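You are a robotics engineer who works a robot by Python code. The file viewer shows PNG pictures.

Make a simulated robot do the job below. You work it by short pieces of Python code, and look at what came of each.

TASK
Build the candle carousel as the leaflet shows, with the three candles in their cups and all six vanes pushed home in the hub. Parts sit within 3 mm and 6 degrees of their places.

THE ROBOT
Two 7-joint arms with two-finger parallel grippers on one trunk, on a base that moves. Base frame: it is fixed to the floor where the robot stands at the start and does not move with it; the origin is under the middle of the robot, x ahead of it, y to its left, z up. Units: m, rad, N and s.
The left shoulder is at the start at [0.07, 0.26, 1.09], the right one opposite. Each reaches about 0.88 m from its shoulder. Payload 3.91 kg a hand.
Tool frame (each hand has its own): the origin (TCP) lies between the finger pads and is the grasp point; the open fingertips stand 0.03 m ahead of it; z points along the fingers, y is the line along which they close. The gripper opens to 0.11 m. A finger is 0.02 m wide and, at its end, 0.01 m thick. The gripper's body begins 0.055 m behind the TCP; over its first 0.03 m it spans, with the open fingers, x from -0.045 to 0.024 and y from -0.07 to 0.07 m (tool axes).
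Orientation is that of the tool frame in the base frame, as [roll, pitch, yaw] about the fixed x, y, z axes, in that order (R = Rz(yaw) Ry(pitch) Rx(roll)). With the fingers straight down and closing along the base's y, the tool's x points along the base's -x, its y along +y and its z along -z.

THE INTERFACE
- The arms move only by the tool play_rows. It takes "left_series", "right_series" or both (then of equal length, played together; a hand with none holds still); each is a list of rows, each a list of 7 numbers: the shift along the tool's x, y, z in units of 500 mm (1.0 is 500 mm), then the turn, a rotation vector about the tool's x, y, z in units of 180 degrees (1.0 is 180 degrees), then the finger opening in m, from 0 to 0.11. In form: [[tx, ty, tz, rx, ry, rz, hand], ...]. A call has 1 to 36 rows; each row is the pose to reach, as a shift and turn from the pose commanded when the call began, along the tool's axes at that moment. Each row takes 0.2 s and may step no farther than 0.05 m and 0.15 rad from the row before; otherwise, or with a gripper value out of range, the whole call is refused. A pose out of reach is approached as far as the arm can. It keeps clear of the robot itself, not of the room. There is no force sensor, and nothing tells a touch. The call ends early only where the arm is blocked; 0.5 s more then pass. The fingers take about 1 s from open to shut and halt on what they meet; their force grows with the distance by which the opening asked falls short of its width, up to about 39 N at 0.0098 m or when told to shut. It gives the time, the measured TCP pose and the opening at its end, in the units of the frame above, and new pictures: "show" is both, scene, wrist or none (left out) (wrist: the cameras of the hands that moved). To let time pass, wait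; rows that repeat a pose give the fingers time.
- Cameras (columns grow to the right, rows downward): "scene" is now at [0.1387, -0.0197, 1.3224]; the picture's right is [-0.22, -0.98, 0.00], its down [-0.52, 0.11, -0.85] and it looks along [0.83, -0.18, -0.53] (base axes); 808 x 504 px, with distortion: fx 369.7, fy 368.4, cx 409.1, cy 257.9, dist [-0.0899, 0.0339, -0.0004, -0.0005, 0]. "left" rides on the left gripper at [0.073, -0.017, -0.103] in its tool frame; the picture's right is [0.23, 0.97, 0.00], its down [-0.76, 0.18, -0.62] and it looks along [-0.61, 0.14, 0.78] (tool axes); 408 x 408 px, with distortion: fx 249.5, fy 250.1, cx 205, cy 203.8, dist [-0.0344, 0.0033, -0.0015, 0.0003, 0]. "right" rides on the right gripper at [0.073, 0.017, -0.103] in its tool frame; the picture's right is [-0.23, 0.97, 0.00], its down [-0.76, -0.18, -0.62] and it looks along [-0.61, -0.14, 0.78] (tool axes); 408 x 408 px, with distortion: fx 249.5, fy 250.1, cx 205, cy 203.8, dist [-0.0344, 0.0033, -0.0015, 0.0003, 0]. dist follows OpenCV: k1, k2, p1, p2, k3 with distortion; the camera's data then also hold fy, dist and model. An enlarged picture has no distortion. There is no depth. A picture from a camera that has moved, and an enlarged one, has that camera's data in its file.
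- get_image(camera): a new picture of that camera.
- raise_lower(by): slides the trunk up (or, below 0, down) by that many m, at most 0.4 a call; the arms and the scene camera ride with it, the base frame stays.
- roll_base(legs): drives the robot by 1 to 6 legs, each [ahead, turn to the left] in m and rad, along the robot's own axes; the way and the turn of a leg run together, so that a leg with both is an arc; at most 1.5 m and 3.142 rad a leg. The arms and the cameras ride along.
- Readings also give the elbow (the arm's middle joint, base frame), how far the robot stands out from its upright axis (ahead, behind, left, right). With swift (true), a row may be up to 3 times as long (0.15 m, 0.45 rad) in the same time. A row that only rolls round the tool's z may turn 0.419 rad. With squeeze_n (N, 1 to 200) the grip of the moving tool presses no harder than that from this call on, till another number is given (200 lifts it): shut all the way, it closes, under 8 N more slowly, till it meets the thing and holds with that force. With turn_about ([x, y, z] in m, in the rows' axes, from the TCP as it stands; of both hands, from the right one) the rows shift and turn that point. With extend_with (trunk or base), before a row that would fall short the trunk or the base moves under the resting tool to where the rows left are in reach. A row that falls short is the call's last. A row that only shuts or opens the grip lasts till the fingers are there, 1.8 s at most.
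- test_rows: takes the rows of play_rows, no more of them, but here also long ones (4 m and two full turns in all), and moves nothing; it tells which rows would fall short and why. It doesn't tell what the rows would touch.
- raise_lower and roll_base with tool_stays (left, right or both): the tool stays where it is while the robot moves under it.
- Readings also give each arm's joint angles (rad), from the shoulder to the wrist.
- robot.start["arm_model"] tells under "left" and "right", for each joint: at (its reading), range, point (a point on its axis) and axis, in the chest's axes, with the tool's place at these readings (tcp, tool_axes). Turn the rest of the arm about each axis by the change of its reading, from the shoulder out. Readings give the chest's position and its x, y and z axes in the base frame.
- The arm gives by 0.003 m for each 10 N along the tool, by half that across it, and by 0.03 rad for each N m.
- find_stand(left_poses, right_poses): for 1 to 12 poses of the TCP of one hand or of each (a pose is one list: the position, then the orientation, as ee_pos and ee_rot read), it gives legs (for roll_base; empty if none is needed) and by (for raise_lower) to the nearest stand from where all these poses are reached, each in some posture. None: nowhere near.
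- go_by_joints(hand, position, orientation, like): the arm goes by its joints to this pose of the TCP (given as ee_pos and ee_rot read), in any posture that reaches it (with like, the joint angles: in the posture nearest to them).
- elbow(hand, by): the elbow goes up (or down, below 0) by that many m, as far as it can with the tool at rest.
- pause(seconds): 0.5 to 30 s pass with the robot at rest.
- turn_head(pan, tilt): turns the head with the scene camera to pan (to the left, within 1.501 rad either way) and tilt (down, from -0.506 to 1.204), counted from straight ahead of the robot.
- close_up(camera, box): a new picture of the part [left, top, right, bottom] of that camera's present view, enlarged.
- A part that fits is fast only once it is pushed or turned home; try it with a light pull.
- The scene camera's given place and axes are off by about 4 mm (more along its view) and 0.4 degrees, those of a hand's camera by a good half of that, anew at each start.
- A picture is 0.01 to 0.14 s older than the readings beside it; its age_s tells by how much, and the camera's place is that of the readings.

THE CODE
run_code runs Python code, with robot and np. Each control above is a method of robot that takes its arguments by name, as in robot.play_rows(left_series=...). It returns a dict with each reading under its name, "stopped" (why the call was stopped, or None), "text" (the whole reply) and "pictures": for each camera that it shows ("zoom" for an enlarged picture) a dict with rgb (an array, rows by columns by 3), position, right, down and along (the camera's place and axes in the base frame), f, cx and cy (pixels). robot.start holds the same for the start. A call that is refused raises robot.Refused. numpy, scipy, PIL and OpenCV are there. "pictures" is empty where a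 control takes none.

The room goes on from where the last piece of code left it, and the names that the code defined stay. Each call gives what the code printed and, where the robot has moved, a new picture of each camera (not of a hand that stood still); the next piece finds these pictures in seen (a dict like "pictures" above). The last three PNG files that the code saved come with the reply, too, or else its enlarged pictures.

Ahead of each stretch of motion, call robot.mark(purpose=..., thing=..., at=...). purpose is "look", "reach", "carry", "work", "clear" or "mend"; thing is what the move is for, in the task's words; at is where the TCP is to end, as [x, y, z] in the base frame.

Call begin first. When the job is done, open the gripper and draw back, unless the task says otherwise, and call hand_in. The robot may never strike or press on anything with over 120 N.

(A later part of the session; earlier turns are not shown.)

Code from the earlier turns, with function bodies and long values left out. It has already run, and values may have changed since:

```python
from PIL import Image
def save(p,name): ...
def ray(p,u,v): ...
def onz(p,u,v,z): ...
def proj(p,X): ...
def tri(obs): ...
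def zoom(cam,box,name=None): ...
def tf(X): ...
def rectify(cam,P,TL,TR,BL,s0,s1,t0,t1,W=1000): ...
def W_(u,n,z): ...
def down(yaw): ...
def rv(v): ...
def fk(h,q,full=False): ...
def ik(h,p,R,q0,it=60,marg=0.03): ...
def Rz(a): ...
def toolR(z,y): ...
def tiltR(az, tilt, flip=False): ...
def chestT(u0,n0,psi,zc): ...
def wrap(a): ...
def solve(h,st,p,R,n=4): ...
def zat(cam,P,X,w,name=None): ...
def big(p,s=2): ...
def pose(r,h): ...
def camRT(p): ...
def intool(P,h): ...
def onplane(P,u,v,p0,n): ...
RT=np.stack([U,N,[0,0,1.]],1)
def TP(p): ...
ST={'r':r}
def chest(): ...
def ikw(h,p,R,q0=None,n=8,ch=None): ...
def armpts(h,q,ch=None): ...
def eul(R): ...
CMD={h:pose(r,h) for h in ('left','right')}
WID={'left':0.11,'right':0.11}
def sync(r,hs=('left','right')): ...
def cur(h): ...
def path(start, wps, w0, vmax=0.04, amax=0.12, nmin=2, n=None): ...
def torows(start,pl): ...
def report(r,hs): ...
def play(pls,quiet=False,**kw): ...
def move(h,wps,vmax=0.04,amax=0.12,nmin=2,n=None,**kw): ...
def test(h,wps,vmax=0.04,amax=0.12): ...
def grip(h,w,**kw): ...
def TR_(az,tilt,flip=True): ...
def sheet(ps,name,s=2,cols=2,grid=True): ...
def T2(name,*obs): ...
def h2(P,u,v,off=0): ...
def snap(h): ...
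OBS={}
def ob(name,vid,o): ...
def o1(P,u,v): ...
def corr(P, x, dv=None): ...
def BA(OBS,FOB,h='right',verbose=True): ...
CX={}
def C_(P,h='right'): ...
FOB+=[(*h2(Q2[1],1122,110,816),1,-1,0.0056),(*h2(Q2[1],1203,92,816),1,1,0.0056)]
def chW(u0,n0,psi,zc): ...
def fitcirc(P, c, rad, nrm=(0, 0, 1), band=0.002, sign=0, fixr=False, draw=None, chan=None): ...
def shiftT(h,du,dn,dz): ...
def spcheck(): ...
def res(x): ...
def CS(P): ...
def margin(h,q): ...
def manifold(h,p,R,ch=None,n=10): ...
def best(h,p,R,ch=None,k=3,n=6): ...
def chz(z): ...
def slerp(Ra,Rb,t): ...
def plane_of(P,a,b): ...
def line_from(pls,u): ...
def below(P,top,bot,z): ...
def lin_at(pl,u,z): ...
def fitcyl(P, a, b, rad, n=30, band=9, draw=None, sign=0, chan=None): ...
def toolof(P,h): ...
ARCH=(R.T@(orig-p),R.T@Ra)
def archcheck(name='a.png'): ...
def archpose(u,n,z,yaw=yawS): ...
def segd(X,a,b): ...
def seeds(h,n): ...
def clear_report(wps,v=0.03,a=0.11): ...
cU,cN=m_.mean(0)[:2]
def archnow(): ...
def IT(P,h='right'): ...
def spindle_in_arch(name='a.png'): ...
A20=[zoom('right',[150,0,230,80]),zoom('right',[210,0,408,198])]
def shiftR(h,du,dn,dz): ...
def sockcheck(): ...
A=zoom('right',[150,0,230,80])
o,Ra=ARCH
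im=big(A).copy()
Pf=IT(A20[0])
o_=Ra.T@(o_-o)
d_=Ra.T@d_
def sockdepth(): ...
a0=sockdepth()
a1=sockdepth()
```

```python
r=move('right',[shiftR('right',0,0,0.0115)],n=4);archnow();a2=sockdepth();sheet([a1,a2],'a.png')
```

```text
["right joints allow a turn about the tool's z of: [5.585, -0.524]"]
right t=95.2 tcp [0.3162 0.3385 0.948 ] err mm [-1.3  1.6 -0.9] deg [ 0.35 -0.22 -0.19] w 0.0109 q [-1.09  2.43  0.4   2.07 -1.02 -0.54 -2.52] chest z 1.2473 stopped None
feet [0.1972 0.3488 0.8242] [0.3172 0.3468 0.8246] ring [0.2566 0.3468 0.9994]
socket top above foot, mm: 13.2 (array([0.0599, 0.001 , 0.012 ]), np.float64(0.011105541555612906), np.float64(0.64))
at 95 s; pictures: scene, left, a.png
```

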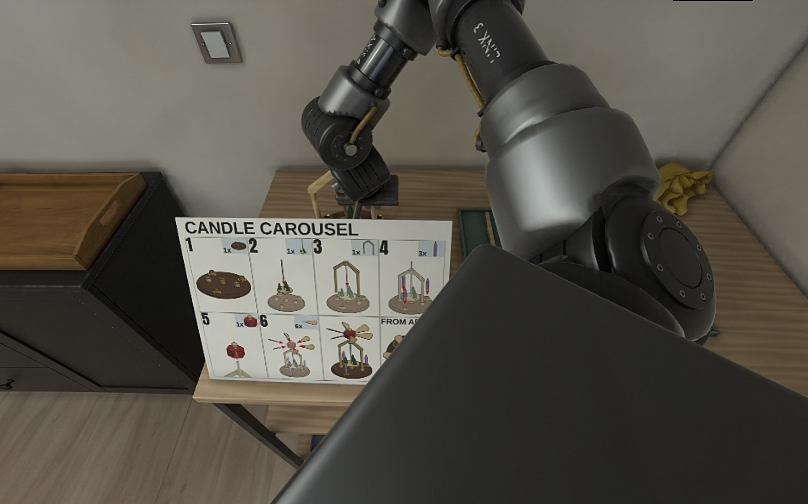

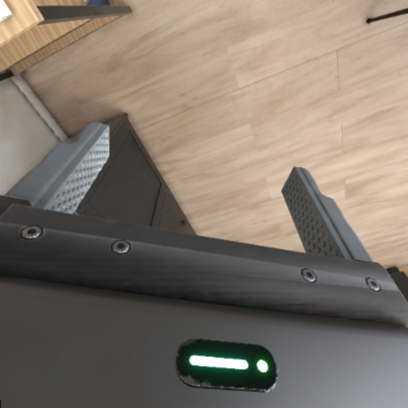

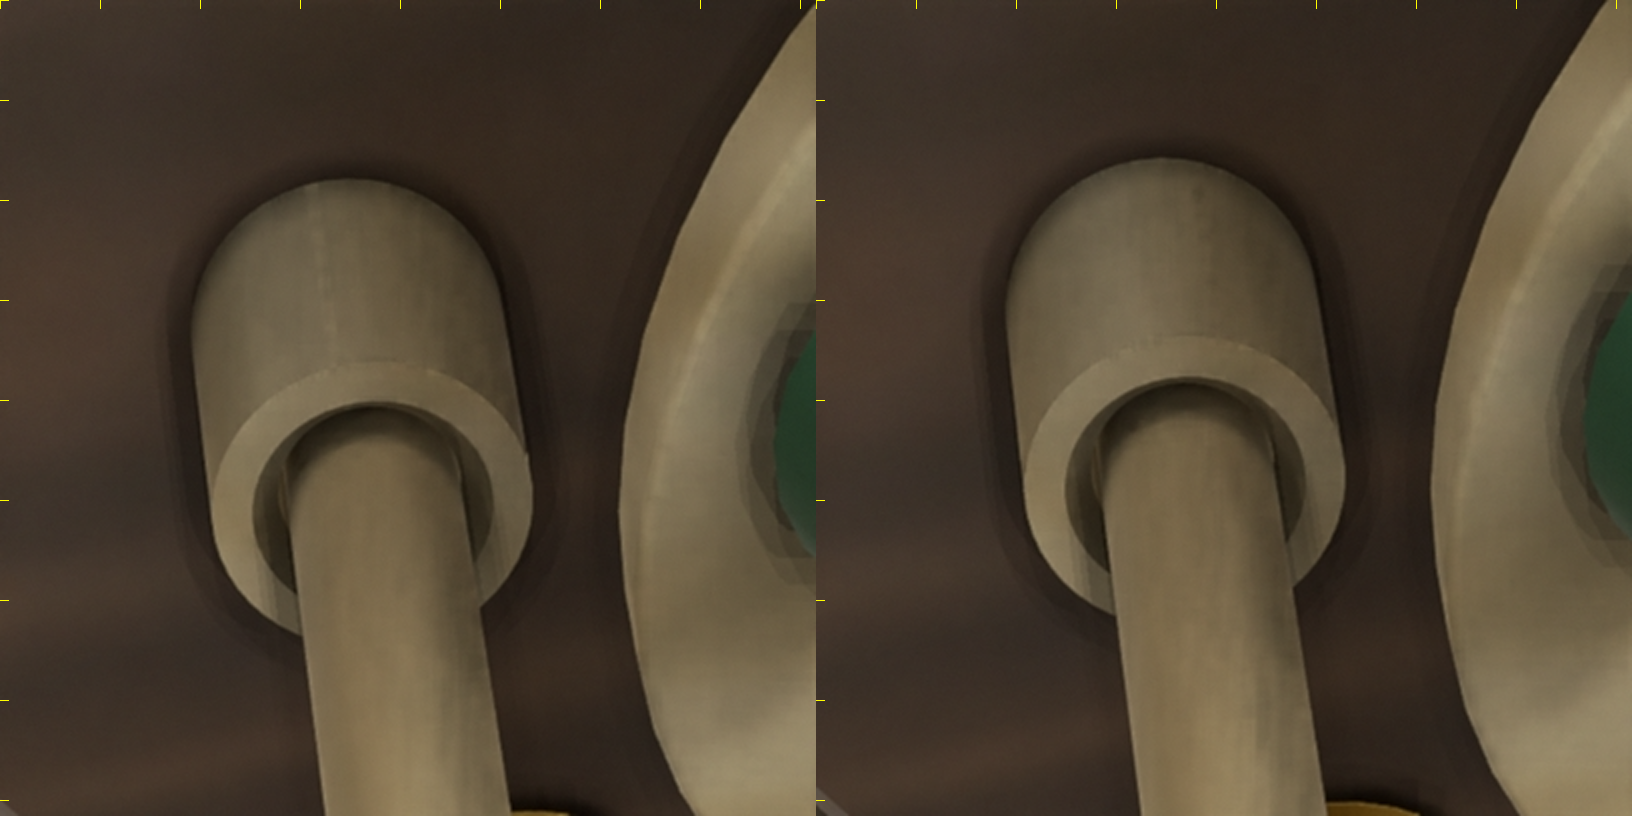

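```python
r=move('right',[shiftR('right',0,0,-0.0045)],n=3);sockdepth()
robot.mark(purpose='clear',thing='arch',at=list(shiftT('right',0.0,-0.028,0.034)))
pc,Rc_=CMD['right'];p1=shiftT('right',-0.001,0.0005,0.001)
r=play({'right':[(p1,Rc_,0.03),(p1,Rc_,0.03),(p1,Rc_,0.03)]+path((p1,Rc_),[(p1+RT@[0,-0.028,0.034],Rc_)],0.03,0.015)})
A21=[zoom('right',[0,0,408,408]),zoom('right',[150,0,408,258])];sheet(A21,'a.png')
```

```text
["right joints allow a turn about the tool's z of: [5.585, -0.524]"]
right t=95.8 tcp [0.3167 0.3381 0.9459] err mm [-0.7  1.2  1.5] deg [ 0.47  0.07 -0.16] w 0.0109 q [-1.09  2.43  0.4   2.06 -1.01 -0.55 -2.53] chest z 1.2475 stopped None
socket top above foot, mm: 14.7 (array([ 0.0597, -0.0003,  0.015 ]), np.float64(0.01099255621015387), np.float64(0.63))
["right joints allow a turn about the tool's z of: [5.411, -0.524]"]
right t=97.7 tcp [0.317  0.3093 0.9774] err mm [ 0.5 -0.1 -2. ] deg [ 0.47  0.07 -0.16] w 0.0297 q [-1.02  2.47  0.43  2.19 -1.11 -0.51 -2.39] chest z 1.2471 stopped None
at 98 s; pictures: scene, right, a.png
```

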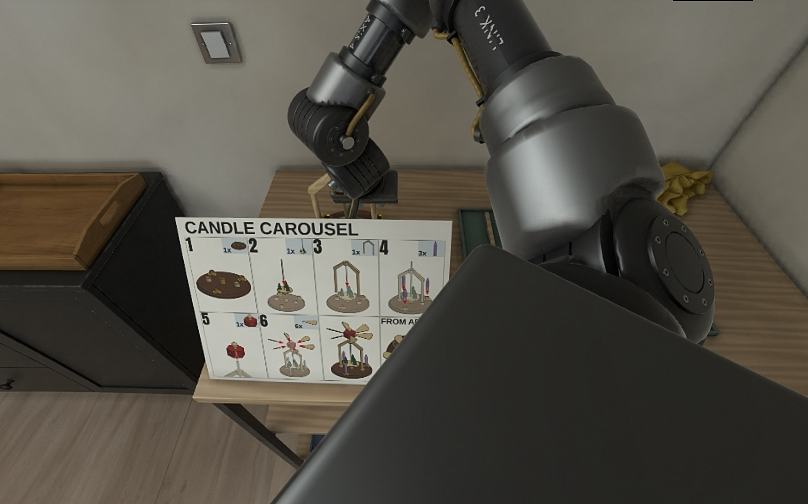

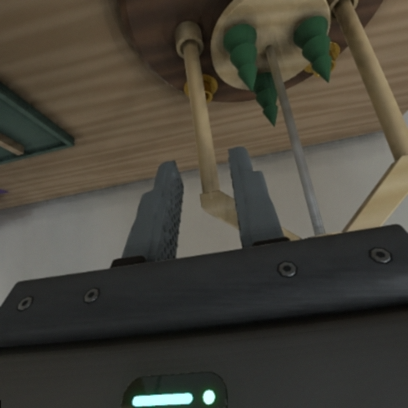

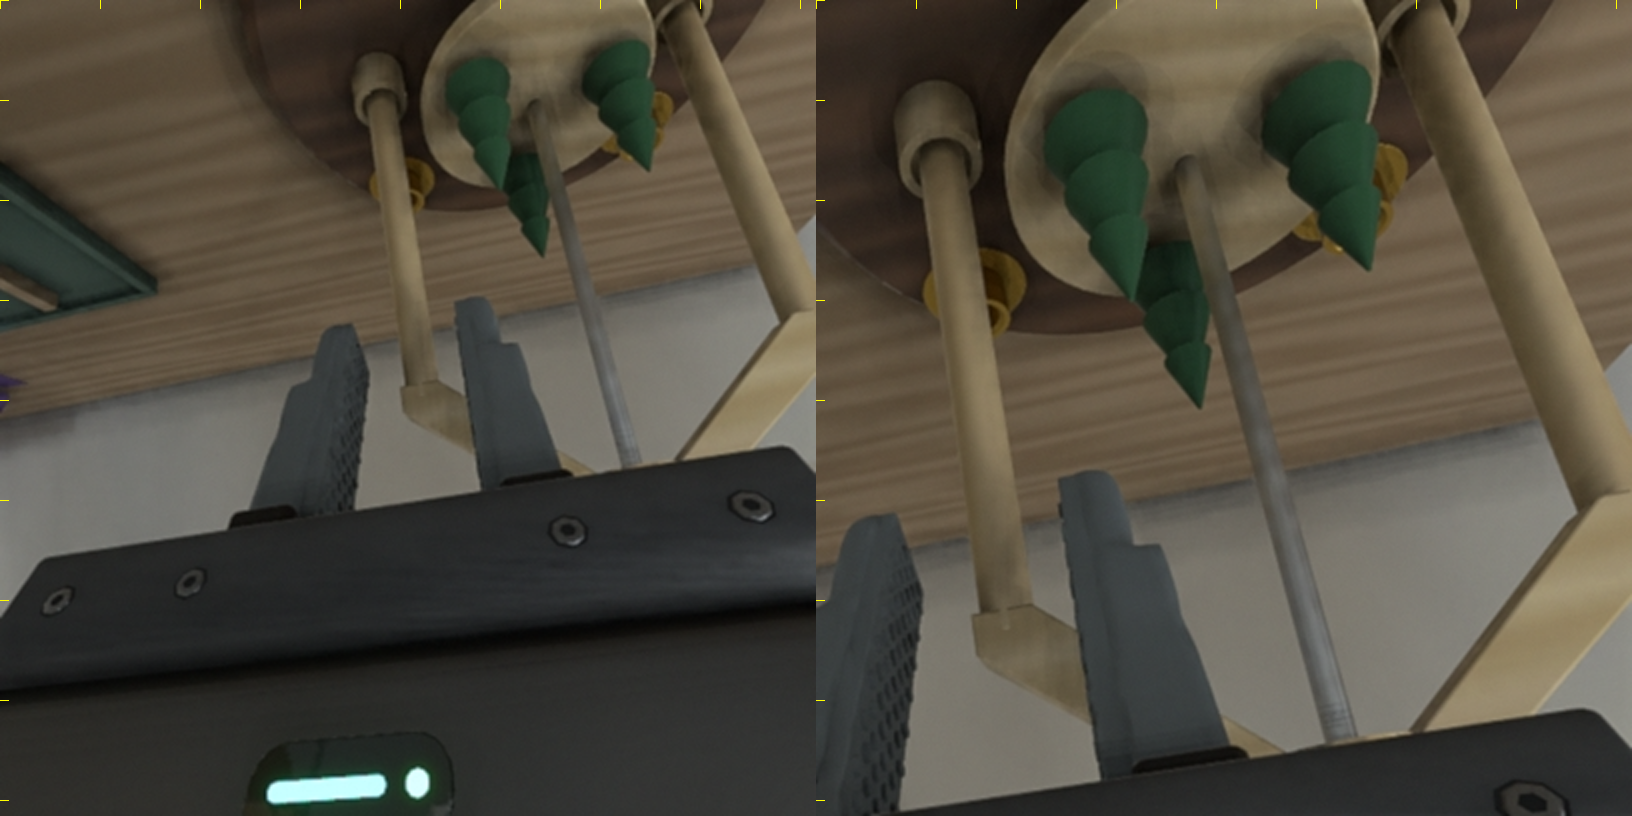

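```python
def line(a,b,r,n=None):
    a=np.array(a,float);b=np.array(b,float);n=n or max(2,int(np.linalg.norm(b-a)/0.008));return np.c_[np.linspace(a,b,n),np.full(n,r)]
OB={'leaflet':np.vstack([line((0.03+0.423*s,0.172-0.015*s,1.068),(0.03+0.423*s,0.04-0.015*s,0.80),0.002,20) for s in np.linspace(0,1,36)]),
'arch':np.vstack([line((cU+s*0.06,cN,0.82),(cU+s*0.06,cN,0.965),0.007) for s in (1,-1)]+[line((cU+s*0.06,cN,0.968),(cU+s*0.008,cN,1.008),0.010) for s in (1,-1)]+[line((cU,cN,1.0),(cU,cN,1.012),0.012)]),
'spindle':line((cU,cN,0.86),(cU,cN,1.063),0.003),
'trees':np.vstack([line((cU+0.029*np.cos(a),cN+0.029*np.sin(a),0.865),(cU+0.029*np.cos(a),cN+0.029*np.sin(a),0.905),0.009) for a in np.linspace(0,6.28,12)])}
def boxd(X,lo,hi): d=np.maximum(np.maximum(np.array(lo)-X,X-np.array(hi)),0);return np.linalg.norm(d,axis=1)
def handclear(h,p,R,w,ob):
    pt=tf(p);Rt=RT.T@R;out={};sy=1 if h=='right' else -1
    for k,O in ob.items():
        X=(O[:,:3]-pt)@Rt
        ds={'fing':np.minimum(boxd(X,(-0.012,w/2,-0.055),(0.012,w/2+0.016,0.028)),boxd(X,(-0.012,-w/2-0.016,-0.055),(0.012,-w/2,0.028))),
        'body':np.minimum(boxd(X,(-0.025,-0.072,-0.115),(0.025,0.072,-0.055)),boxd(X,(-0.045,-0.021,-0.11),(0,0.021,-0.055))),
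        'cam':np.minimum(np.linalg.norm(X-[0.083,sy*0.019,-0.115],axis=1)-0.028,segd(X,(0.03,0.005*sy,-0.13),(0.08,0.019*sy,-0.115))-0.012),
        'wrist':np.minimum(segd(X,(0,0,-0.15),(0,0,-0.19))-0.046,np.linalg.norm(X-[0,0,-0.19],axis=1)-0.058)}
        b=min(ds,key=lambda j:(ds[j]-O[:,3]).min());out[k+'/'+b]=(ds[b]-O[:,3]).min()
    return out
def armclear(h,q,ob,ch=None):
    A=armpts(h,q,ch);out={}
    for k,O in ob.items():
        ds={'upper':segd(O[:,:3],A[0],A[1])-0.07,'fore':segd(O[:,:3],A[1],A[2])-0.062};b=min(ds,key=lambda j:(ds[j]-O[:,3]).min());out[k+'/'+b]=(ds[b]-O[:,3]).min()
    return out
def worst(d,k=2): return ' '.join('%s %.0f'%(a,1e3*d[a]) for a in sorted(d,key=d.get)[:k])
def bestc(h,p,R,ch=None,ob=None,k=2,n=8):
    o=manifold(h,p,R,ch,n);ob=ob or OB
    sc=[min(margin(h,q),0.3,10*min(armclear(h,q,ob,ch).values())) for q in o];sel=[]
    for i in np.argsort(sc)[::-1]:
        if all(np.abs(o[i]-s_).max()>0.8 for s_ in sel): sel.append(o[i])
    for q in sel[:k]: print('    m=%.2f'%margin(h,q),np.round(q,2),worst(armclear(h,q,ob,ch),1))
    return sel[:k]
CUP={'A':(0.1975,0.4112),'B':(0.3203,0.4092),'C':(0.2563,0.2600)}
for nm in CUP:
    for t in (0,10,20,30):
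        rs=[]
        for az in range(0,360,15):
            for fl in (True,False):
                R=TR_(az,t,fl);g=TP((*CUP[nm],0.878))-0.015*R[:,2]
                d=min(min(handclear('right',g+[0,0,dz],R,0.024,OB).values()) for dz in (0,0.03));rs.append((round(d*1e3),az,fl))
        rs.sort(reverse=True);print(nm,t,[x for x in rs if x[0]>=12][:16])
```

```text
A 0 []
A 10 [(21, 285, False), (21, 270, False), (18, 255, True), (18, 255, False), (17, 315, False), (17, 300, False), (15, 270, True), (12, 330, False)]
A 20 [(29, 300, False), (27, 315, False), (26, 285, False), (24, 330, False), (22, 285, True), (20, 270, True), (20, 270, False), (19, 240, True), (19, 240, False), (18, 255, True), (18, 255, False), (16, 300, True)]
A 30 [(31, 300, True), (31, 300, False), (26, 315, True), (26, 315, False), (25, 285, True), (25, 285, False), (24, 330, True), (24, 330, False), (22, 345, True), (22, 345, False), (19, 270, True), (19, 270, False), (19, 240, True), (19, 240, False), (17, 255, True), (17, 255, False)]
B 0 []
B 10 [(20, 270, False), (20, 255, False), (16, 285, False), (16, 240, False), (16, 225, False), (13, 210, False)]
B 20 [(28, 240, False), (25, 255, False), (25, 225, False), (23, 210, True), (23, 210, False), (21, 270, False), (20, 285, False), (20, 225, True), (18, 300, False), (17, 300, True), (14, 240, True), (13, 195, True), (13, 195, False), (12, 285, True)]
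B 30 [(30, 240, True), (30, 240, False), (25, 225, True), (25, 225, False), (24, 255, True), (24, 255, False), (24, 195, True), (24, 195, False), (22, 210, True), (22, 210, False), (20, 300, True), (20, 300, False), (20, 270, True), (20, 270, False), (18, 285, True), (18, 285, False)]
C 0 [(12, 240, True), (12, 60, False)]
C 10 []
C 20 []
C 30 [(13, 165, True), (13, 165, False)]
at 98 s; pictures: none, as the robot has not moved
```

```python
rb=ST['r']['robot x, y, heading'];q0_=tf(np.array([rb[0],rb[1],0]));print(q0_,np.degrees(rb[2]-0.9397))
CAN={1:(0.9621,0.2693),2:(0.963,0.3388),3:(0.9645,0.4078)}
def gp(xy,z,R): return TP((*xy,z))-0.015*R[:,2]
PL={'A':(CUP['A'],0.878,TR_(290,10,False)),'B':(CUP['B'],0.878,TR_(235,12,False)),'B20':(CUP['B'],0.878,TR_(210,20,False)),'C':(CUP['C'],0.878,TR_(60,0,False)),
'c1':(CAN[1],0.863,TR_(45,0,False)),'c2':(CAN[2],0.863,TR_(45,10,False)),'c3':(CAN[3],0.863,TR_(48,12,False)),'c3_20':(CAN[3],0.863,TR_(48,20,False))}
for psi,zs in ((54,(1.15,1.27)),(75,(1.15,1.27))):
    for zc in zs:
        ch=chW(q0_[0],q0_[1],psi,zc)
        for k,(xy,z,R) in PL.items():
            print(psi,zc,k);bestc('right',gp(xy,z,R),R,ch,k=1,n=6)
```

```text
[ 0.4174 -0.3406  0.    ] 54.04710881469056
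54 1.15 A
    m=0.04 [ 1.37  0.49  0.42  0.07 -1.36 -1.89 -1.7 ] leaflet/upper -18
54 1.15 B
    m=0.24 [ 1.95  0.99 -2.32  1.24 -1.18  0.54  0.23] leaflet/upper 67
54 1.15 B20
    m=0.35 [ 1.91  1.14 -2.17  1.31 -1.12  0.49  0.65] leaflet/upper 74
54 1.15 C
    m=0.29 [ 2.02  0.86 -2.28  1.89 -1.15  0.17 -2.28] leaflet/fore 60
54 1.15 c1
    m=0.33 [ 0.83  2.17 -1.97  1.3  -0.6   0.62  2.67] leaflet/upper 193
54 1.15 c2
    m=0.35 [ 0.9   2.1  -1.86  1.21 -0.7   0.44  2.65] leaflet/upper 190
54 1.15 c3
    m=0.31 [-0.09  1.12  1.52  0.73  1.04 -1.69 -0.89] leaflet/upper 127
54 1.15 c3_20
    m=0.44 [ 0.99  2.01 -1.8   1.09 -0.74  0.26  2.56] leaflet/upper 185
54 1.27 A
    m=0.20 [ 1.17  0.26  0.15  0.23  1.02 -1.59  2.42] spindle/fore 15
54 1.27 B
    m=0.36 [ 1.61  0.96 -2.2   1.12 -0.98  0.48  0.22] spindle/fore 79
54 1.27 B20
    m=0.39 [ 1.6   1.08 -2.18  1.21 -0.8   0.49  0.68] spindle/fore 108
54 1.27 C
    m=0.30 [ 1.56  0.89 -1.98  1.74 -1.16 -0.07 -2.41] spindle/fore 62
54 1.27 c1
    m=0.34 [ 1.58  2.11 -2.23  1.   -1.    0.33  2.29] leaflet/upper 247
54 1.27 c2
    m=0.34 [-0.15  0.73  1.75  1.09  0.27 -1.67 -0.24] leaflet/upper 156
54 1.27 c3
    m=0.35 [ 0.12  1.14  1.87  0.38  0.91 -1.09 -0.97] leaflet/upper 162
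54 1.27 c3_20
    m=0.38 [ 0.46  1.14  2.17  0.64  1.09 -0.64 -1.55] leaflet/upper 145
75 1.15 A
    m=0.32 [-0.83  2.14  0.03  1.28 -0.88  0.74 -0.44] spindle/fore 55
75 1.15 B
    m=0.32 [-0.53  2.24 -0.93  1.6   0.19  0.69  0.84] spindle/fore 81
75 1.15 B20
    m=0.45 [ 0.73  1.85 -1.11  1.52 -1.01  0.51  0.63] leaflet/upper 59
75 1.15 C
    m=0.34 [-0.2   1.98 -0.24  2.17 -0.98  0.09 -2.26] leaflet/fore 64
75 1.15 c1
    m=0.15 [ 1.4   2.37 -2.42  0.56 -1.04  0.86  2.05] leaflet/upper 126
75 1.15 c2
    m=0.28 [ 1.48  2.29 -2.27  0.4  -1.07  0.66  2.  ] leaflet/upper 110
75 1.15 c3
75 1.15 c3_20
    m=0.29 [ 1.51  2.23 -2.28  0.38 -0.88  0.56  2.1 ] leaflet/upper 99
75 1.27 A
    m=0.32 [ 1.6   1.15 -2.22  1.01 -1.15  0.46 -0.71] spindle/fore 67
75 1.27 B
    m=0.45 [ 0.57  1.6  -1.11  1.35 -1.02  0.35  0.14] spindle/fore 86
75 1.27 B20
    m=0.85 [ 0.53  1.7  -1.29  1.43 -0.61  0.49  0.69] spindle/fore 108
75 1.27 C
    m=0.33 [ 1.74  1.49 -2.21  2.01 -1.13 -0.18 -2.41] spindle/fore 57
75 1.27 c1
75 1.27 c2
    m=0.05 [-1.08  0.75  2.51  0.14 -0.63 -1.09  0.49] leaflet/upper 160
75 1.27 c3
75 1.27 c3_20
at 98 s; pictures: none, as the robot has not moved
```

```python
PL['c1']=(CAN[1],0.863,TR_(120,0,True))
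for psi,zc in ((66,1.19),):
    ch=chW(q0_[0],q0_[1],psi,zc)
    for k in ('A','B20','C','c1','c3_20','c2'):
        xy,z,R=PL[k];print(psi,zc,k);bestc('right',gp(xy,z,R),R,ch,k=2,n=8)
for az,fl in ((45,False),(45,True),(90,False),(90,True)):
    R=TR_(az,10,fl);print('now c2',az,fl);bestc('right',gp(CAN[2],0.863,R),R,chz(1.19),k=3,n=8)
```

```text
66 1.19 A
    m=0.20 [ 1.8   0.89 -2.37  0.96 -1.25  0.6  -0.71] spindle/fore 53
    m=0.04 [-1.11  2.48 -0.15  1.22 -0.18  0.88  0.02] spindle/fore 41
66 1.19 B20
    m=0.53 [-0.51  1.74  0.08  1.45 -0.93  0.47  0.67] leaflet/upper 89
    m=0.33 [-0.8   2.24 -0.64  1.52  0.38  0.6   1.35] spindle/fore 119
66 1.19 C
    m=0.32 [-0.84  2.09  0.33  2.05 -0.92  0.06 -2.24] leaflet/fore 66
    m=0.22 [ 2.06  1.22 -2.35  2.03 -1.22  0.01 -2.29] spindle/fore 66
66 1.19 c1
    m=0.26 [ 1.27  2.31 -2.31  0.99 -0.78  0.66 -2.06] leaflet/upper 177
66 1.19 c3_20
    m=0.42 [-0.42  0.92  2.15  0.87  0.55 -1.49 -0.59] leaflet/upper 90
    m=0.31 [-0.52  0.84  2.26  0.92 -0.32 -1.52  0.2 ] leaflet/upper 107
66 1.19 c2
    m=0.30 [ 1.43  2.26 -2.09  0.83 -0.98  0.37  2.23] leaflet/upper 169
    m=0.33 [ 2.55  2.21 -1.    0.74  1.13 -1.68 -1.07] leaflet/upper 106
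now c2 45 False
    m=0.48 [ 1.3   2.09 -1.92  1.08 -0.97  0.26  2.41] leaflet/upper 205
    m=0.31 [-0.84  1.75 -1.74  1.07  1.    0.23 -2.43] leaflet/upper 156
    m=0.17 [ 0.04  1.86 -2.07  1.2   0.48  0.45 -2.83] leaflet/upper 181
now c2 45 True
    m=0.52 [ 0.96  2.04 -2.01  1.18 -0.58  0.43 -0.44] leaflet/upper 204
    m=0.48 [ 0.29  1.92 -2.09  1.23  0.22  0.49  0.13] leaflet/upper 190
    m=0.40 [-0.75  1.76 -1.78  1.09  0.97  0.26  0.68] leaflet/upper 158
now c2 90 False
    m=0.48 [ 1.15  2.09 -2.04  1.09 -0.66  0.51  1.78] leaflet/upper 206
    m=0.30 [ 0.64  1.96 -2.26  1.16  0.18  0.6   2.39] leaflet/upper 198
    m=0.11 [-0.16  0.84  1.94  1.17  0.04 -1.9  -0.91] leaflet/upper 140
now c2 90 True
    m=0.48 [ 1.14  2.09 -2.05  1.1  -0.65  0.52 -1.35] leaflet/upper 206
    m=0.30 [ 0.63  1.96 -2.27  1.16  0.2   0.6  -0.75] leaflet/upper 198
    m=0.27 [-0.35  1.65 -2.27  0.89  1.19  0.21  0.03] leaflet/upper 166
at 98 s; pictures: none, as the robot has not moved
```

```python
def pathclear(h,wps,ob=None,v=0.04,a=0.12,w0=None):
    d={};pl=path(CMD[h],wps,WID[h] if w0 is None else w0,v/2,a/2)
    for i,(p,R,w) in enumerate(pl):
        for k,x in handclear(h,p,R,max(w,0.012),ob or OB).items():
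            if k not in d or x<d[k][0]: d[k]=(x,i)
    print('clear:',[(k,round(d[k][0]*1e3),d[k][1]) for k in sorted(d,key=lambda k:d[k][0])[:5]],'of',len(pl))
def XR(xaz,t=0): return TR_(xaz+180,t,False)   # camera side toward xaz; the hand leans toward the camera side by t
RC2=XR(125)
pre=gp(CAN[2],0.863,RC2)+[0,0,0.06]
wps=[(TP((0.39,0.318,1.0)),XR(268,24),0.035),(TP((0.52,0.335,1.02)),XR(235,6)),(TP((0.78,0.34,0.995)),XR(165)),(pre,RC2,0.04)]
pathclear('right',wps);test('right',wps+[(pre-[0,0,0.06],RC2)])
```

```text
clear: [('leaflet/cam', 0, 1), ('arch/fing', 0, 1), ('spindle/fing', 35, 0), ('spindle/body', 40, 1), ('trees/fing', 41, 0)] of 49
every row is in reach
at 98 s; pictures: scene
```

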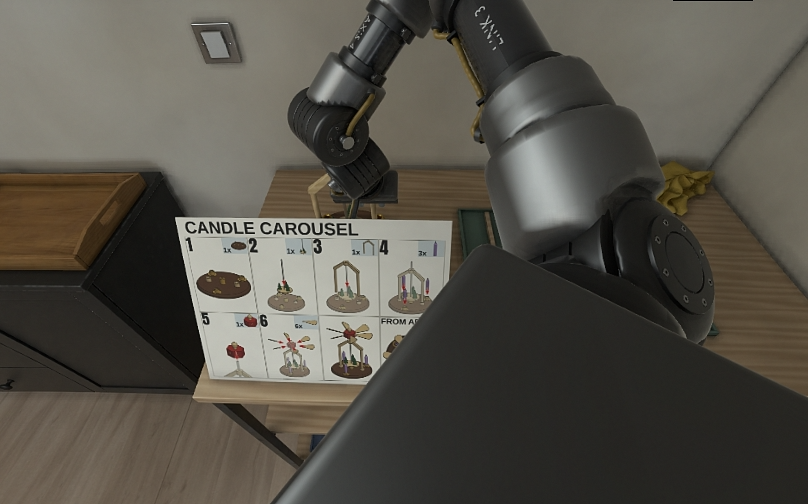

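```python
wps=[(TP((0.327,0.308,0.977)),XR(270,25),0.03),(TP((0.39,0.311,0.985)),XR(268,12),0.035),(TP((0.53,0.335,1.0)),XR(232,2)),(TP((0.78,0.34,0.99)),XR(165)),(pre,RC2,0.04)]
print(handclear('right',*CMD['right'],0.03,OB))
for p,R,w in path(CMD['right'],wps,0.03)[:9]: print(tf(p),worst(handclear('right',p,R,w,OB),3))
test('right',wps+[(pre-[0,0,0.06],RC2)])
```

```text
{'leaflet/cam': np.float64(0.0003574348691019278), 'arch/fing': np.float64(0.007946336825940531), 'spindle/fing': np.float64(0.02808832328382298), 'trees/fing': np.float64(0.038480010320047886)}
[0.3172 0.3093 0.9783] leaflet/cam 1 arch/fing 9 spindle/fing 29
[0.3241 0.3083 0.9771] leaflet/cam -0 arch/fing 11 spindle/fing 36
[0.3447 0.3081 0.9789] leaflet/cam 1 arch/fing 11 spindle/body 35
[0.3817 0.3102 0.984 ] leaflet/cam 13 arch/fing 27 spindle/body 55
[0.4101 0.3136 0.9875] leaflet/cam 27 arch/fing 53 spindle/body 81
[0.4358 0.318  0.9911] leaflet/cam 40 arch/fing 78 spindle/body 106
[0.4602 0.3228 0.9945] leaflet/cam 55 arch/body 97 spindle/body 126
[0.4839 0.3277 0.9974] leaflet/cam 70 arch/body 113 spindle/body 147
[0.5075 0.3319 0.9993] leaflet/cam 85 arch/body 133 spindle/body 171
every row is in reach
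at 98 s; pictures: scene
```

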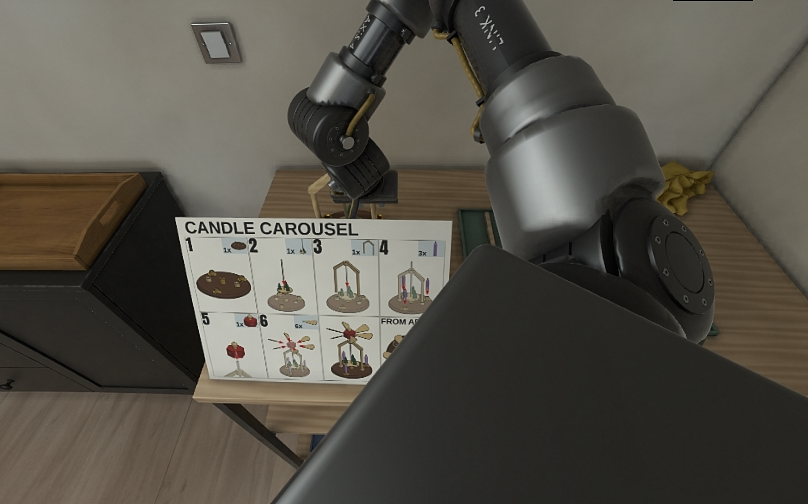

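```python
wps=[(TP((0.345,0.309,0.967)),XR(270,35),0.03),(TP((0.375,0.314,0.963)),XR(270,33),0.03),(TP((0.44,0.345,0.98)),XR(262,16),0.035),(TP((0.55,0.345,1.0)),XR(228,2)),(TP((0.78,0.34,0.99)),XR(165)),(pre,RC2,0.04)]
for p,R,w in path(CMD['right'],wps,0.03,0.035)[:7]: print(tf(p),worst(handclear('right',p,R,w,OB),3))
t_=robot.test_rows(right_series=torows(CMD['right'],path(CMD['right'],wps+[(pre-[0,0,0.06],RC2)],0.03)))['text'];print(t_)
if t_.startswith('every'):
    robot.mark(purpose='reach',thing='candle',at=list(pre-[0,0,0.06]))
    r=move('right',wps,vmax=0.035)
    R22=snap('right');A22=[zat('right',R22,TP((*CAN[2],0.86)),130),zoom('right',[0,0,408,408])];sheet(A22,'a.png')
```

```text
[0.3272 0.3086 0.9735] leaflet/cam 3 arch/fing 7 trees/fing 36
[0.3549 0.3099 0.9651] arch/fing 7 leaflet/cam 8 trees/fing 45
[0.3855 0.3183 0.9637] leaflet/cam 17 arch/fing 30 spindle/body 63
[0.4099 0.3306 0.9698] leaflet/cam 27 arch/fing 51 spindle/body 79
[0.4317 0.3418 0.9777] leaflet/cam 41 arch/body 65 spindle/body 99
[0.452  0.3482 0.9829] leaflet/cam 57 arch/body 77 spindle/body 116
[0.4716 0.3504 0.9879] leaflet/cam 69 arch/body 93 spindle/body 132
every row is in reach
["right joints allow a turn about the tool's z of: [5.76, -2.269]"]
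right t=103.9 tcp [0.9627 0.3382 0.9374] err mm [-0.3 -0.6 -0.6] deg [ 0.14 -0.3   0.03] w 0.0401 q [ 0.93  1.93 -2.08  0.95 -0.62  0.75 -1.88] chest z 1.2464 stopped None
at 104 s; pictures: scene, right, a.png
```

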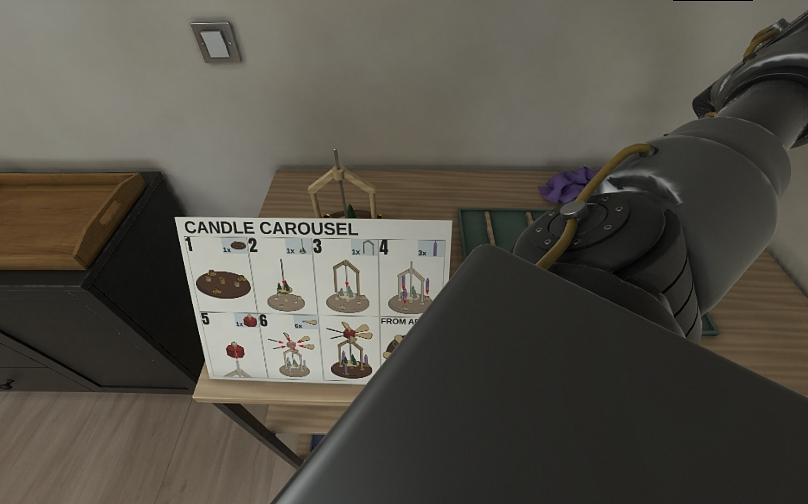

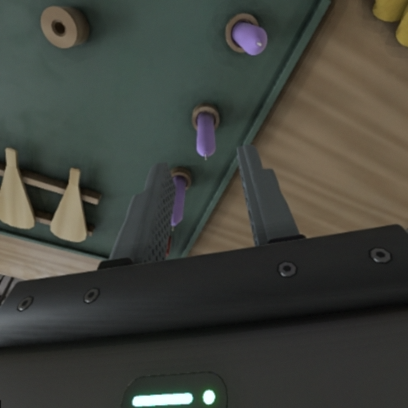

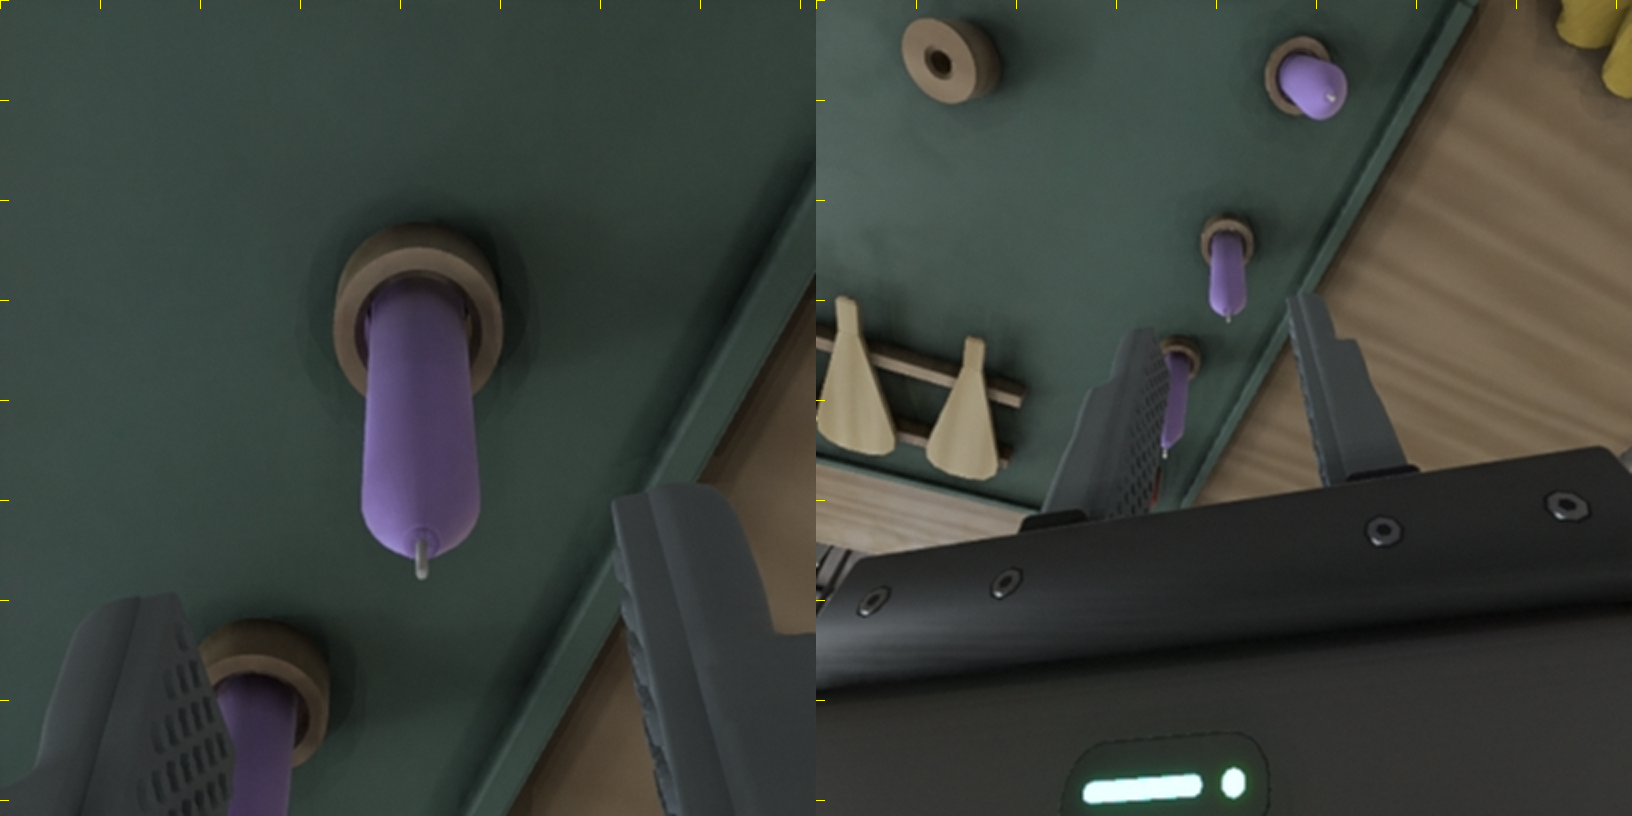

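```python
ob('w2',22,h2(A22[0],422,574));ob('w1',22,h2(A22[1],1165,456,816));ob('w3',22,h2(A22[1],1332,99,816));ob('v1',22,h2(A22[1],976,339,816));ob('v2',22,h2(A22[1],846,298,816))
CX['right'],PT,FG=BA(OBS,FOB,verbose=False)
for k in ('w1','w2','w3','v1','v2','s1','s2','cA','cB','cC'): print(k,tf(PT[k]))
P=C_(A22[0]);im=big(P).copy()
for z in (0.816,0.819,0.822):
    c,rr,inl=fitcirc(P,TP((0.963,0.339,z)),0.0125,band=0.003,chan=(1,-0.6,0),sign=-1,draw=im if z==0.819 else None);print(tf(c),rr,inl)
print('dia',np.linalg.norm(onz(*h2(P,362,505),0.877)-onz(*h2(P,480,503),0.877)),tf(onz(*h2(P,421,503),0.877)))
print('wick root',tf(onz(*h2(P,421,542),0.887)))
Image.fromarray(im).save('a.png')
```

```text
cam mm [-1.1596 -3.4518 -0.2224] +- [0.2283 0.7402 0.8283] deg [-0.1037  0.1773 -0.0978] +- [0.0912 0.0752 0.0632] finger [0.0276 0.0098 0.0008] cost 79.66738583639336 239
w1 [0.9628 0.2681 0.8928]
w2 [0.9638 0.3381 0.8929]
w3 [0.9647 0.4077 0.8921]
v1 [0.8614 0.2444 0.8234]
v2 [0.8016 0.2448 0.8245]
s1 [0.1989 0.349  0.8392]
s2 [0.3186 0.3476 0.8393]
cA [0.1992 0.4114 0.8394]
cB [0.3215 0.4093 0.8374]
cC [0.2576 0.2605 0.8384]
[0.9635 0.339  0.816 ] 0.011934927891391616 0.47
[0.9646 0.3366 0.819 ] 0.012180807334307554 0.72
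[0.9642 0.3376 0.822 ] 0.012019792006928981 0.72
dia 0.013374414204026071 [0.9638 0.3384 0.877 ]
wick root [0.9636 0.3386 0.887 ]
at 104 s; pictures: a.png
```

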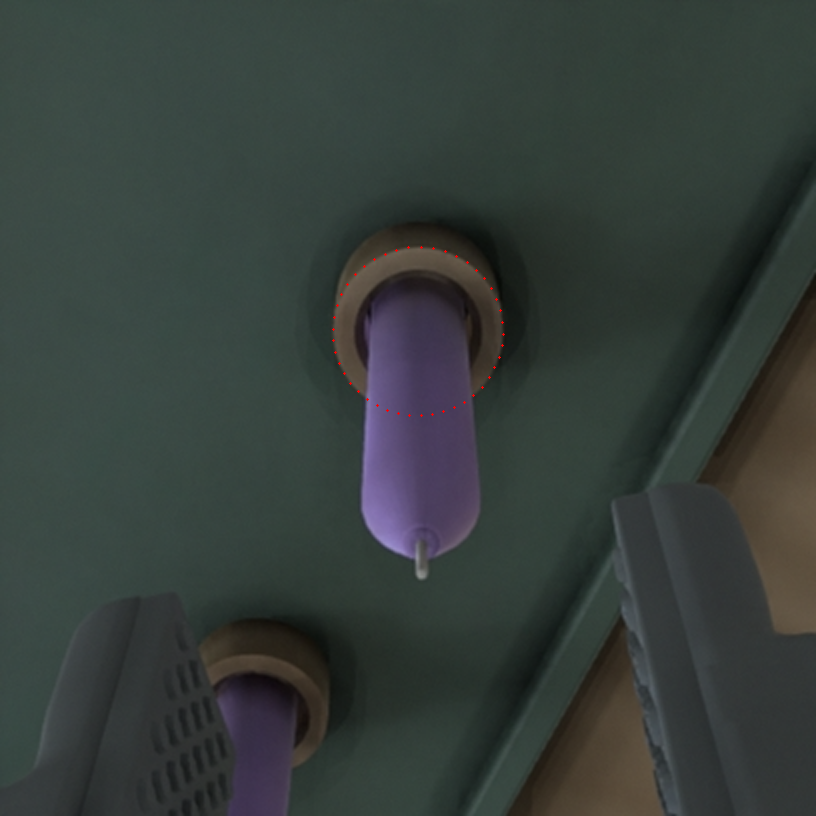

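```python
r=move('right',[(TP((0.9640,0.3385,0.90)),RC2,0.034),(TP((0.9640,0.3385,0.875)),RC2,0.028)],vmax=0.018)
BOXC=[150,100,260,210]
a0=zoom('right',BOXC)
r=play({'right':[(*CMD['right'],0.0)]*4})
a1=zoom('right',BOXC);pg=cur('right')
robot.mark(purpose='carry',thing='candle',at=list(TP((*CUP['C'],0.89))))
r=move('right',[shiftR('right',0,0,0.04)],vmax=0.012)
a2=zoom('right',BOXC);sheet([a0,a1,a2],'a.png',cols=3,s=1.3)
```

```text
["right joints allow a turn about the tool's z of: [5.411, -1.571]"]
right t=105.5 tcp [0.9645 0.3377 0.8754] err mm [ 0.5 -0.8  0.4] deg [0.53 0.05 0.08] w 0.0291 q [ 1.23  1.85 -2.47  0.86 -0.46  0.74 -1.8 ] chest z 1.2464 stopped None
["right joints allow a turn about the tool's z of: [5.411, -1.571]"]
right t=106.8 tcp [0.9642 0.3378 0.8753] err mm [ 0.2 -0.7  0.3] deg [0.46 0.14 0.08] w 0.0124 q [ 1.23  1.85 -2.48  0.86 -0.46  0.75 -1.8 ] chest z 1.2464 stopped None
["right joints allow a turn about the tool's z of: [5.585, -2.094]"]
right t=108.5 tcp [0.9645 0.3387 0.9148] err mm [ 0.5  0.2 -0.2] deg [ 0.5  -0.11  0.08] w 0.0124 q [ 1.09  1.9  -2.24  0.9  -0.6   0.74 -1.89] chest z 1.2534 stopped None
at 109 s; pictures: scene, right, a.png
```

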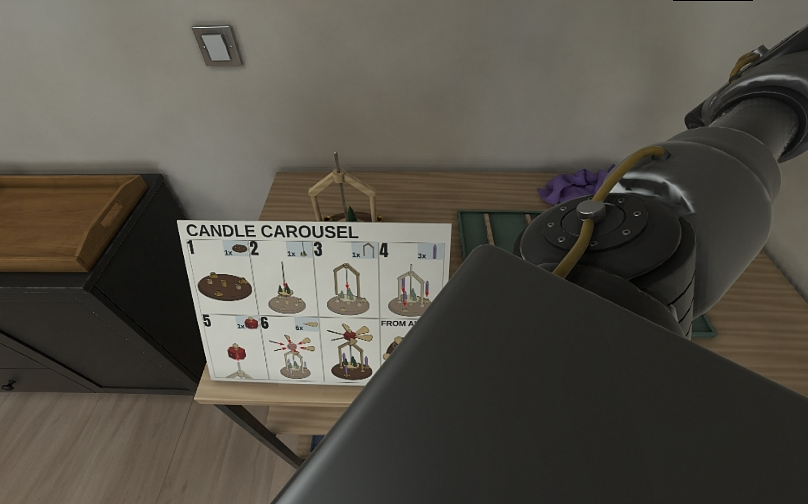

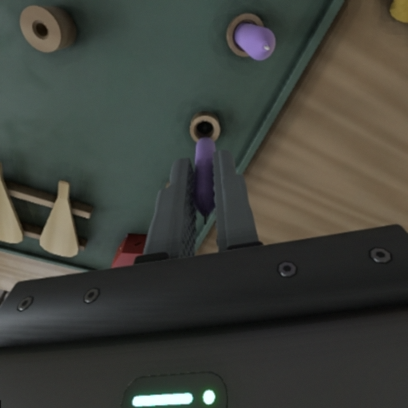

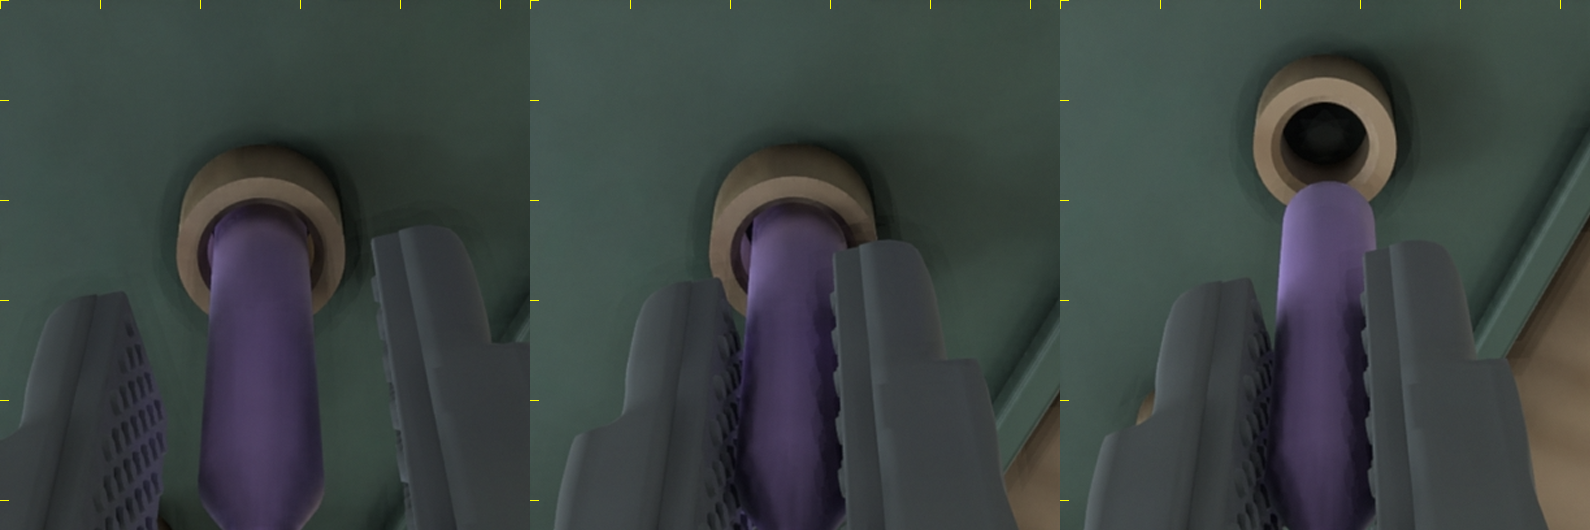

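```python
def candlefoot(A,z0=0.066,ax=np.array([0,0,1.]),c0=None,name=None):
    P=IT(A);im=big(P).copy();out=[]
    for dz in (-0.004,-0.002,0,0.002,0.004):
        o=np.array(P['position']);cc=(np.array([0,0,z0]) if c0 is None else c0);d=cc-o;cc=cc+d*dz/(d@ax)
        c,rr,inl=fitcirc(P,cc,0.0067,nrm=ax,band=0.002,chan=(0,-1,1),sign=-1,fixr=True,draw=im if dz==0 else None);out.append(c);print(c,inl)
    if name: Image.fromarray(im).save(name)
    return out
cf=candlefoot(a2,name='a.png')
RCp=XR(240)
def handclear(h,p,R,w,ob):
    pt=tf(p);Rt=RT.T@R;out={};sy=1 if h=='right' else -1
    for k,O in ob.items():
        X=(O[:,:3]-pt)@Rt
        ds={'fing':np.minimum(boxd(X,(-0.012,w/2,-0.055),(0.012,w/2+0.016,0.028)),boxd(X,(-0.012,-w/2-0.016,-0.055),(0.012,-w/2,0.028))),
        'body':np.minimum(boxd(X,(-0.025,-0.072,-0.115),(0.025,0.072,-0.055)),boxd(X,(-0.045,-0.021,-0.11),(0,0.021,-0.055))),
        'cam':np.minimum(np.linalg.norm(X-[0.080,sy*0.019,-0.113],axis=1)-0.023,segd(X,(0.03,0.005*sy,-0.12),(0.08,0.019*sy,-0.115))-0.012),
        'wrist':np.minimum(segd(X,(0,0,-0.15),(0,0,-0.19))-0.046,np.linalg.norm(X-[0,0,-0.19],axis=1)-0.058)}
        b=min(ds,key=lambda j:(ds[j]-O[:,3]).min());out[k+'/'+b]=(ds[b]-O[:,3]).min()
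    return out
for xa in (230,240,245,250,260): print(xa,[worst(handclear('right',TP((*CUP['C'],z)),XR(xa),0.013,OB),3) for z in (0.89,0.92)])
wps=[(TP((0.90,0.335,0.955)),XR(135)),(TP((0.60,0.30,0.955)),XR(205)),(TP((0.42,0.272,0.93)),XR(245)),(TP((0.31,0.263,0.921)),XR(245)),(TP((*CUP['C'],0.918)),XR(245))]
pathclear('right',wps);test('right',wps+[(TP((*CUP['C'],0.883)),XR(245))])
```

```text
[-0.0018  0.0002  0.062 ] 0.56
[-0.0026  0.0001  0.064 ] 0.54
[-0.0035 -0.0002  0.066 ] 0.49
[-0.0043 -0.0003  0.068 ] 0.47
[-0.0052 -0.0005  0.07  ] 0.42
230 ['arch/body 12 trees/fing 27 spindle/wrist 28', 'arch/body 12 trees/fing 27 leaflet/cam 31']
240 ['arch/body 20 spindle/wrist 28 trees/fing 30', 'arch/body 20 leaflet/cam 21 trees/fing 30']
245 ['arch/body 25 spindle/wrist 28 leaflet/cam 31', 'leaflet/cam 17 arch/body 25 trees/fing 32']
250 ['arch/body 27 leaflet/cam 27 spindle/wrist 28', 'leaflet/cam 14 arch/body 27 trees/fing 33']
260 ['leaflet/cam 21 spindle/wrist 28 arch/body 30', 'leaflet/cam 9 arch/body 30 trees/fing 37']
clear: [('arch/body', 18, 40), ('leaflet/cam', 18, 46), ('spindle/body', 29, 42), ('trees/fing', 30, 45), ('spindle/wrist', 40, 44)] of 47
every row is in reach
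at 109 s; pictures: scene, a.png
```

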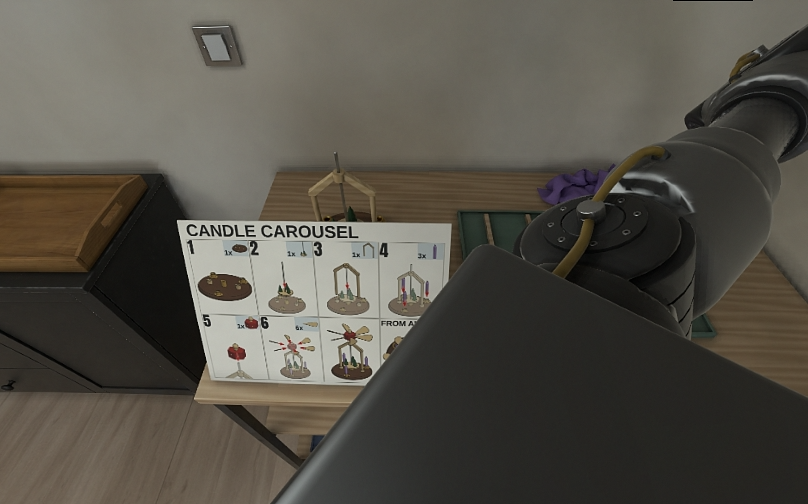

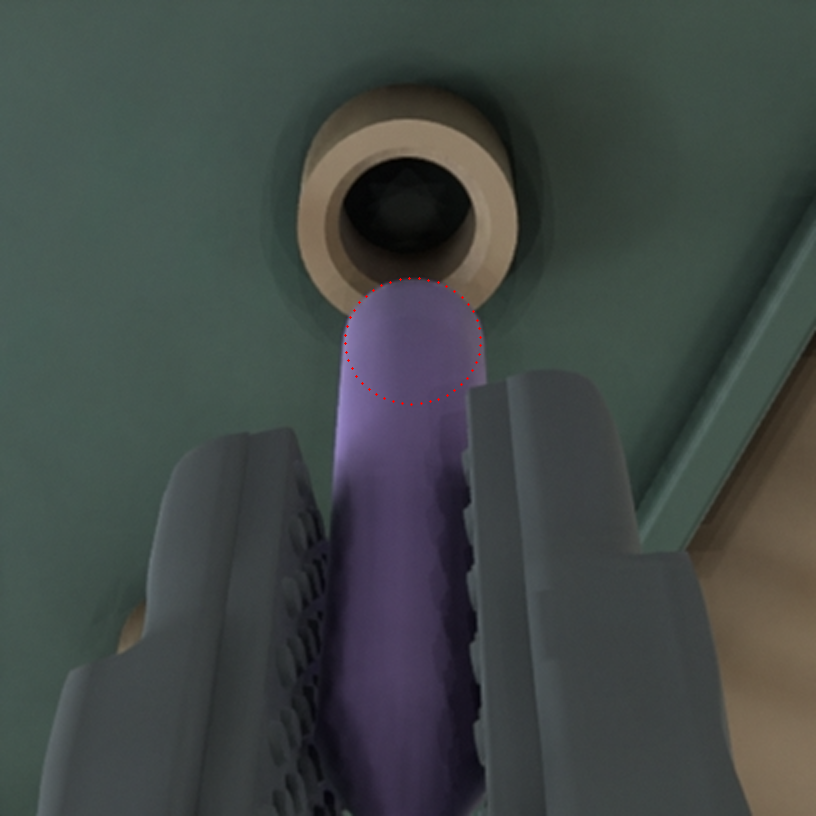

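```python
for z in (0.818,0.821,0.824,0.827):
    row=[]
    for A in (A22[0],a0,a2):
        c0=onz(C_(A),*proj(C_(A),TP((0.9641,0.338,0.823)))[0],z)
        c,rr,inl=fitcirc(C_(A),c0,0.012,band=0.0015,chan=(1,-0.6,0),sign=-1);row.append((np.round(tf(c),4).tolist(),round(rr,5),inl))
    print(row)
p,R=toolof(a1,'right')
for z in (0.821,0.824):
    c0=onz(C_(a1),*proj(C_(a1),TP((0.9641,0.338,0.823)))[0],z);c,rr,inl=fitcirc(C_(a1),c0,0.012,band=0.0015,chan=(1,-0.6,0),sign=-1);print(R.T@(c-p),rr,inl)
for rad in (0.0067,0.007):
    c,d,_=fitcyl(IT(a0),[0,0,0.0],[0,0,0.04],rad,chan=(0,-1,1),sign=-1,band=8);print(rad,c,d)
```

```text
[([0.9648, 0.3363, 0.818], np.float64(0.01224), np.float64(0.73)), ([0.9645, 0.335, 0.818], np.float64(0.01224), np.float64(0.74)), ([0.9637, 0.3371, 0.818], np.float64(0.0122), np.float64(0.79))]
[([0.9643, 0.3373, 0.821], np.float64(0.01207), np.float64(0.73)), ([0.964, 0.3364, 0.821], np.float64(0.01201), np.float64(0.74)), ([0.9632, 0.3382, 0.821], np.float64(0.01202), np.float64(0.79))]
[([0.9639, 0.3383, 0.824], np.float64(0.01191), np.float64(0.74)), ([0.9634, 0.3378, 0.824], np.float64(0.01178), np.float64(0.74)), ([0.9628, 0.3394, 0.824], np.float64(0.01183), np.float64(0.79))]
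[([0.9635, 0.3393, 0.827], np.float64(0.01174), np.float64(0.74)), ([0.9628, 0.3392, 0.827], np.float64(0.01155), np.float64(0.72)), ([0.9623, 0.3405, 0.827], np.float64(0.01165), np.float64(0.79))]
[-0.0018 -0.0005  0.052 ] 0.011991568874914637 0.52
[-0.0003 -0.0002  0.049 ] 0.011767591999264035 0.52
0.0067 [-0.0007 -0.0006  0.02  ] [ 0.0011 -0.0011  1.    ]
0.007 [-0.0041 -0.0014  0.02  ] [ 0.0027 -0.0009  1.    ]
at 109 s; pictures: none, as the robot has not moved
```

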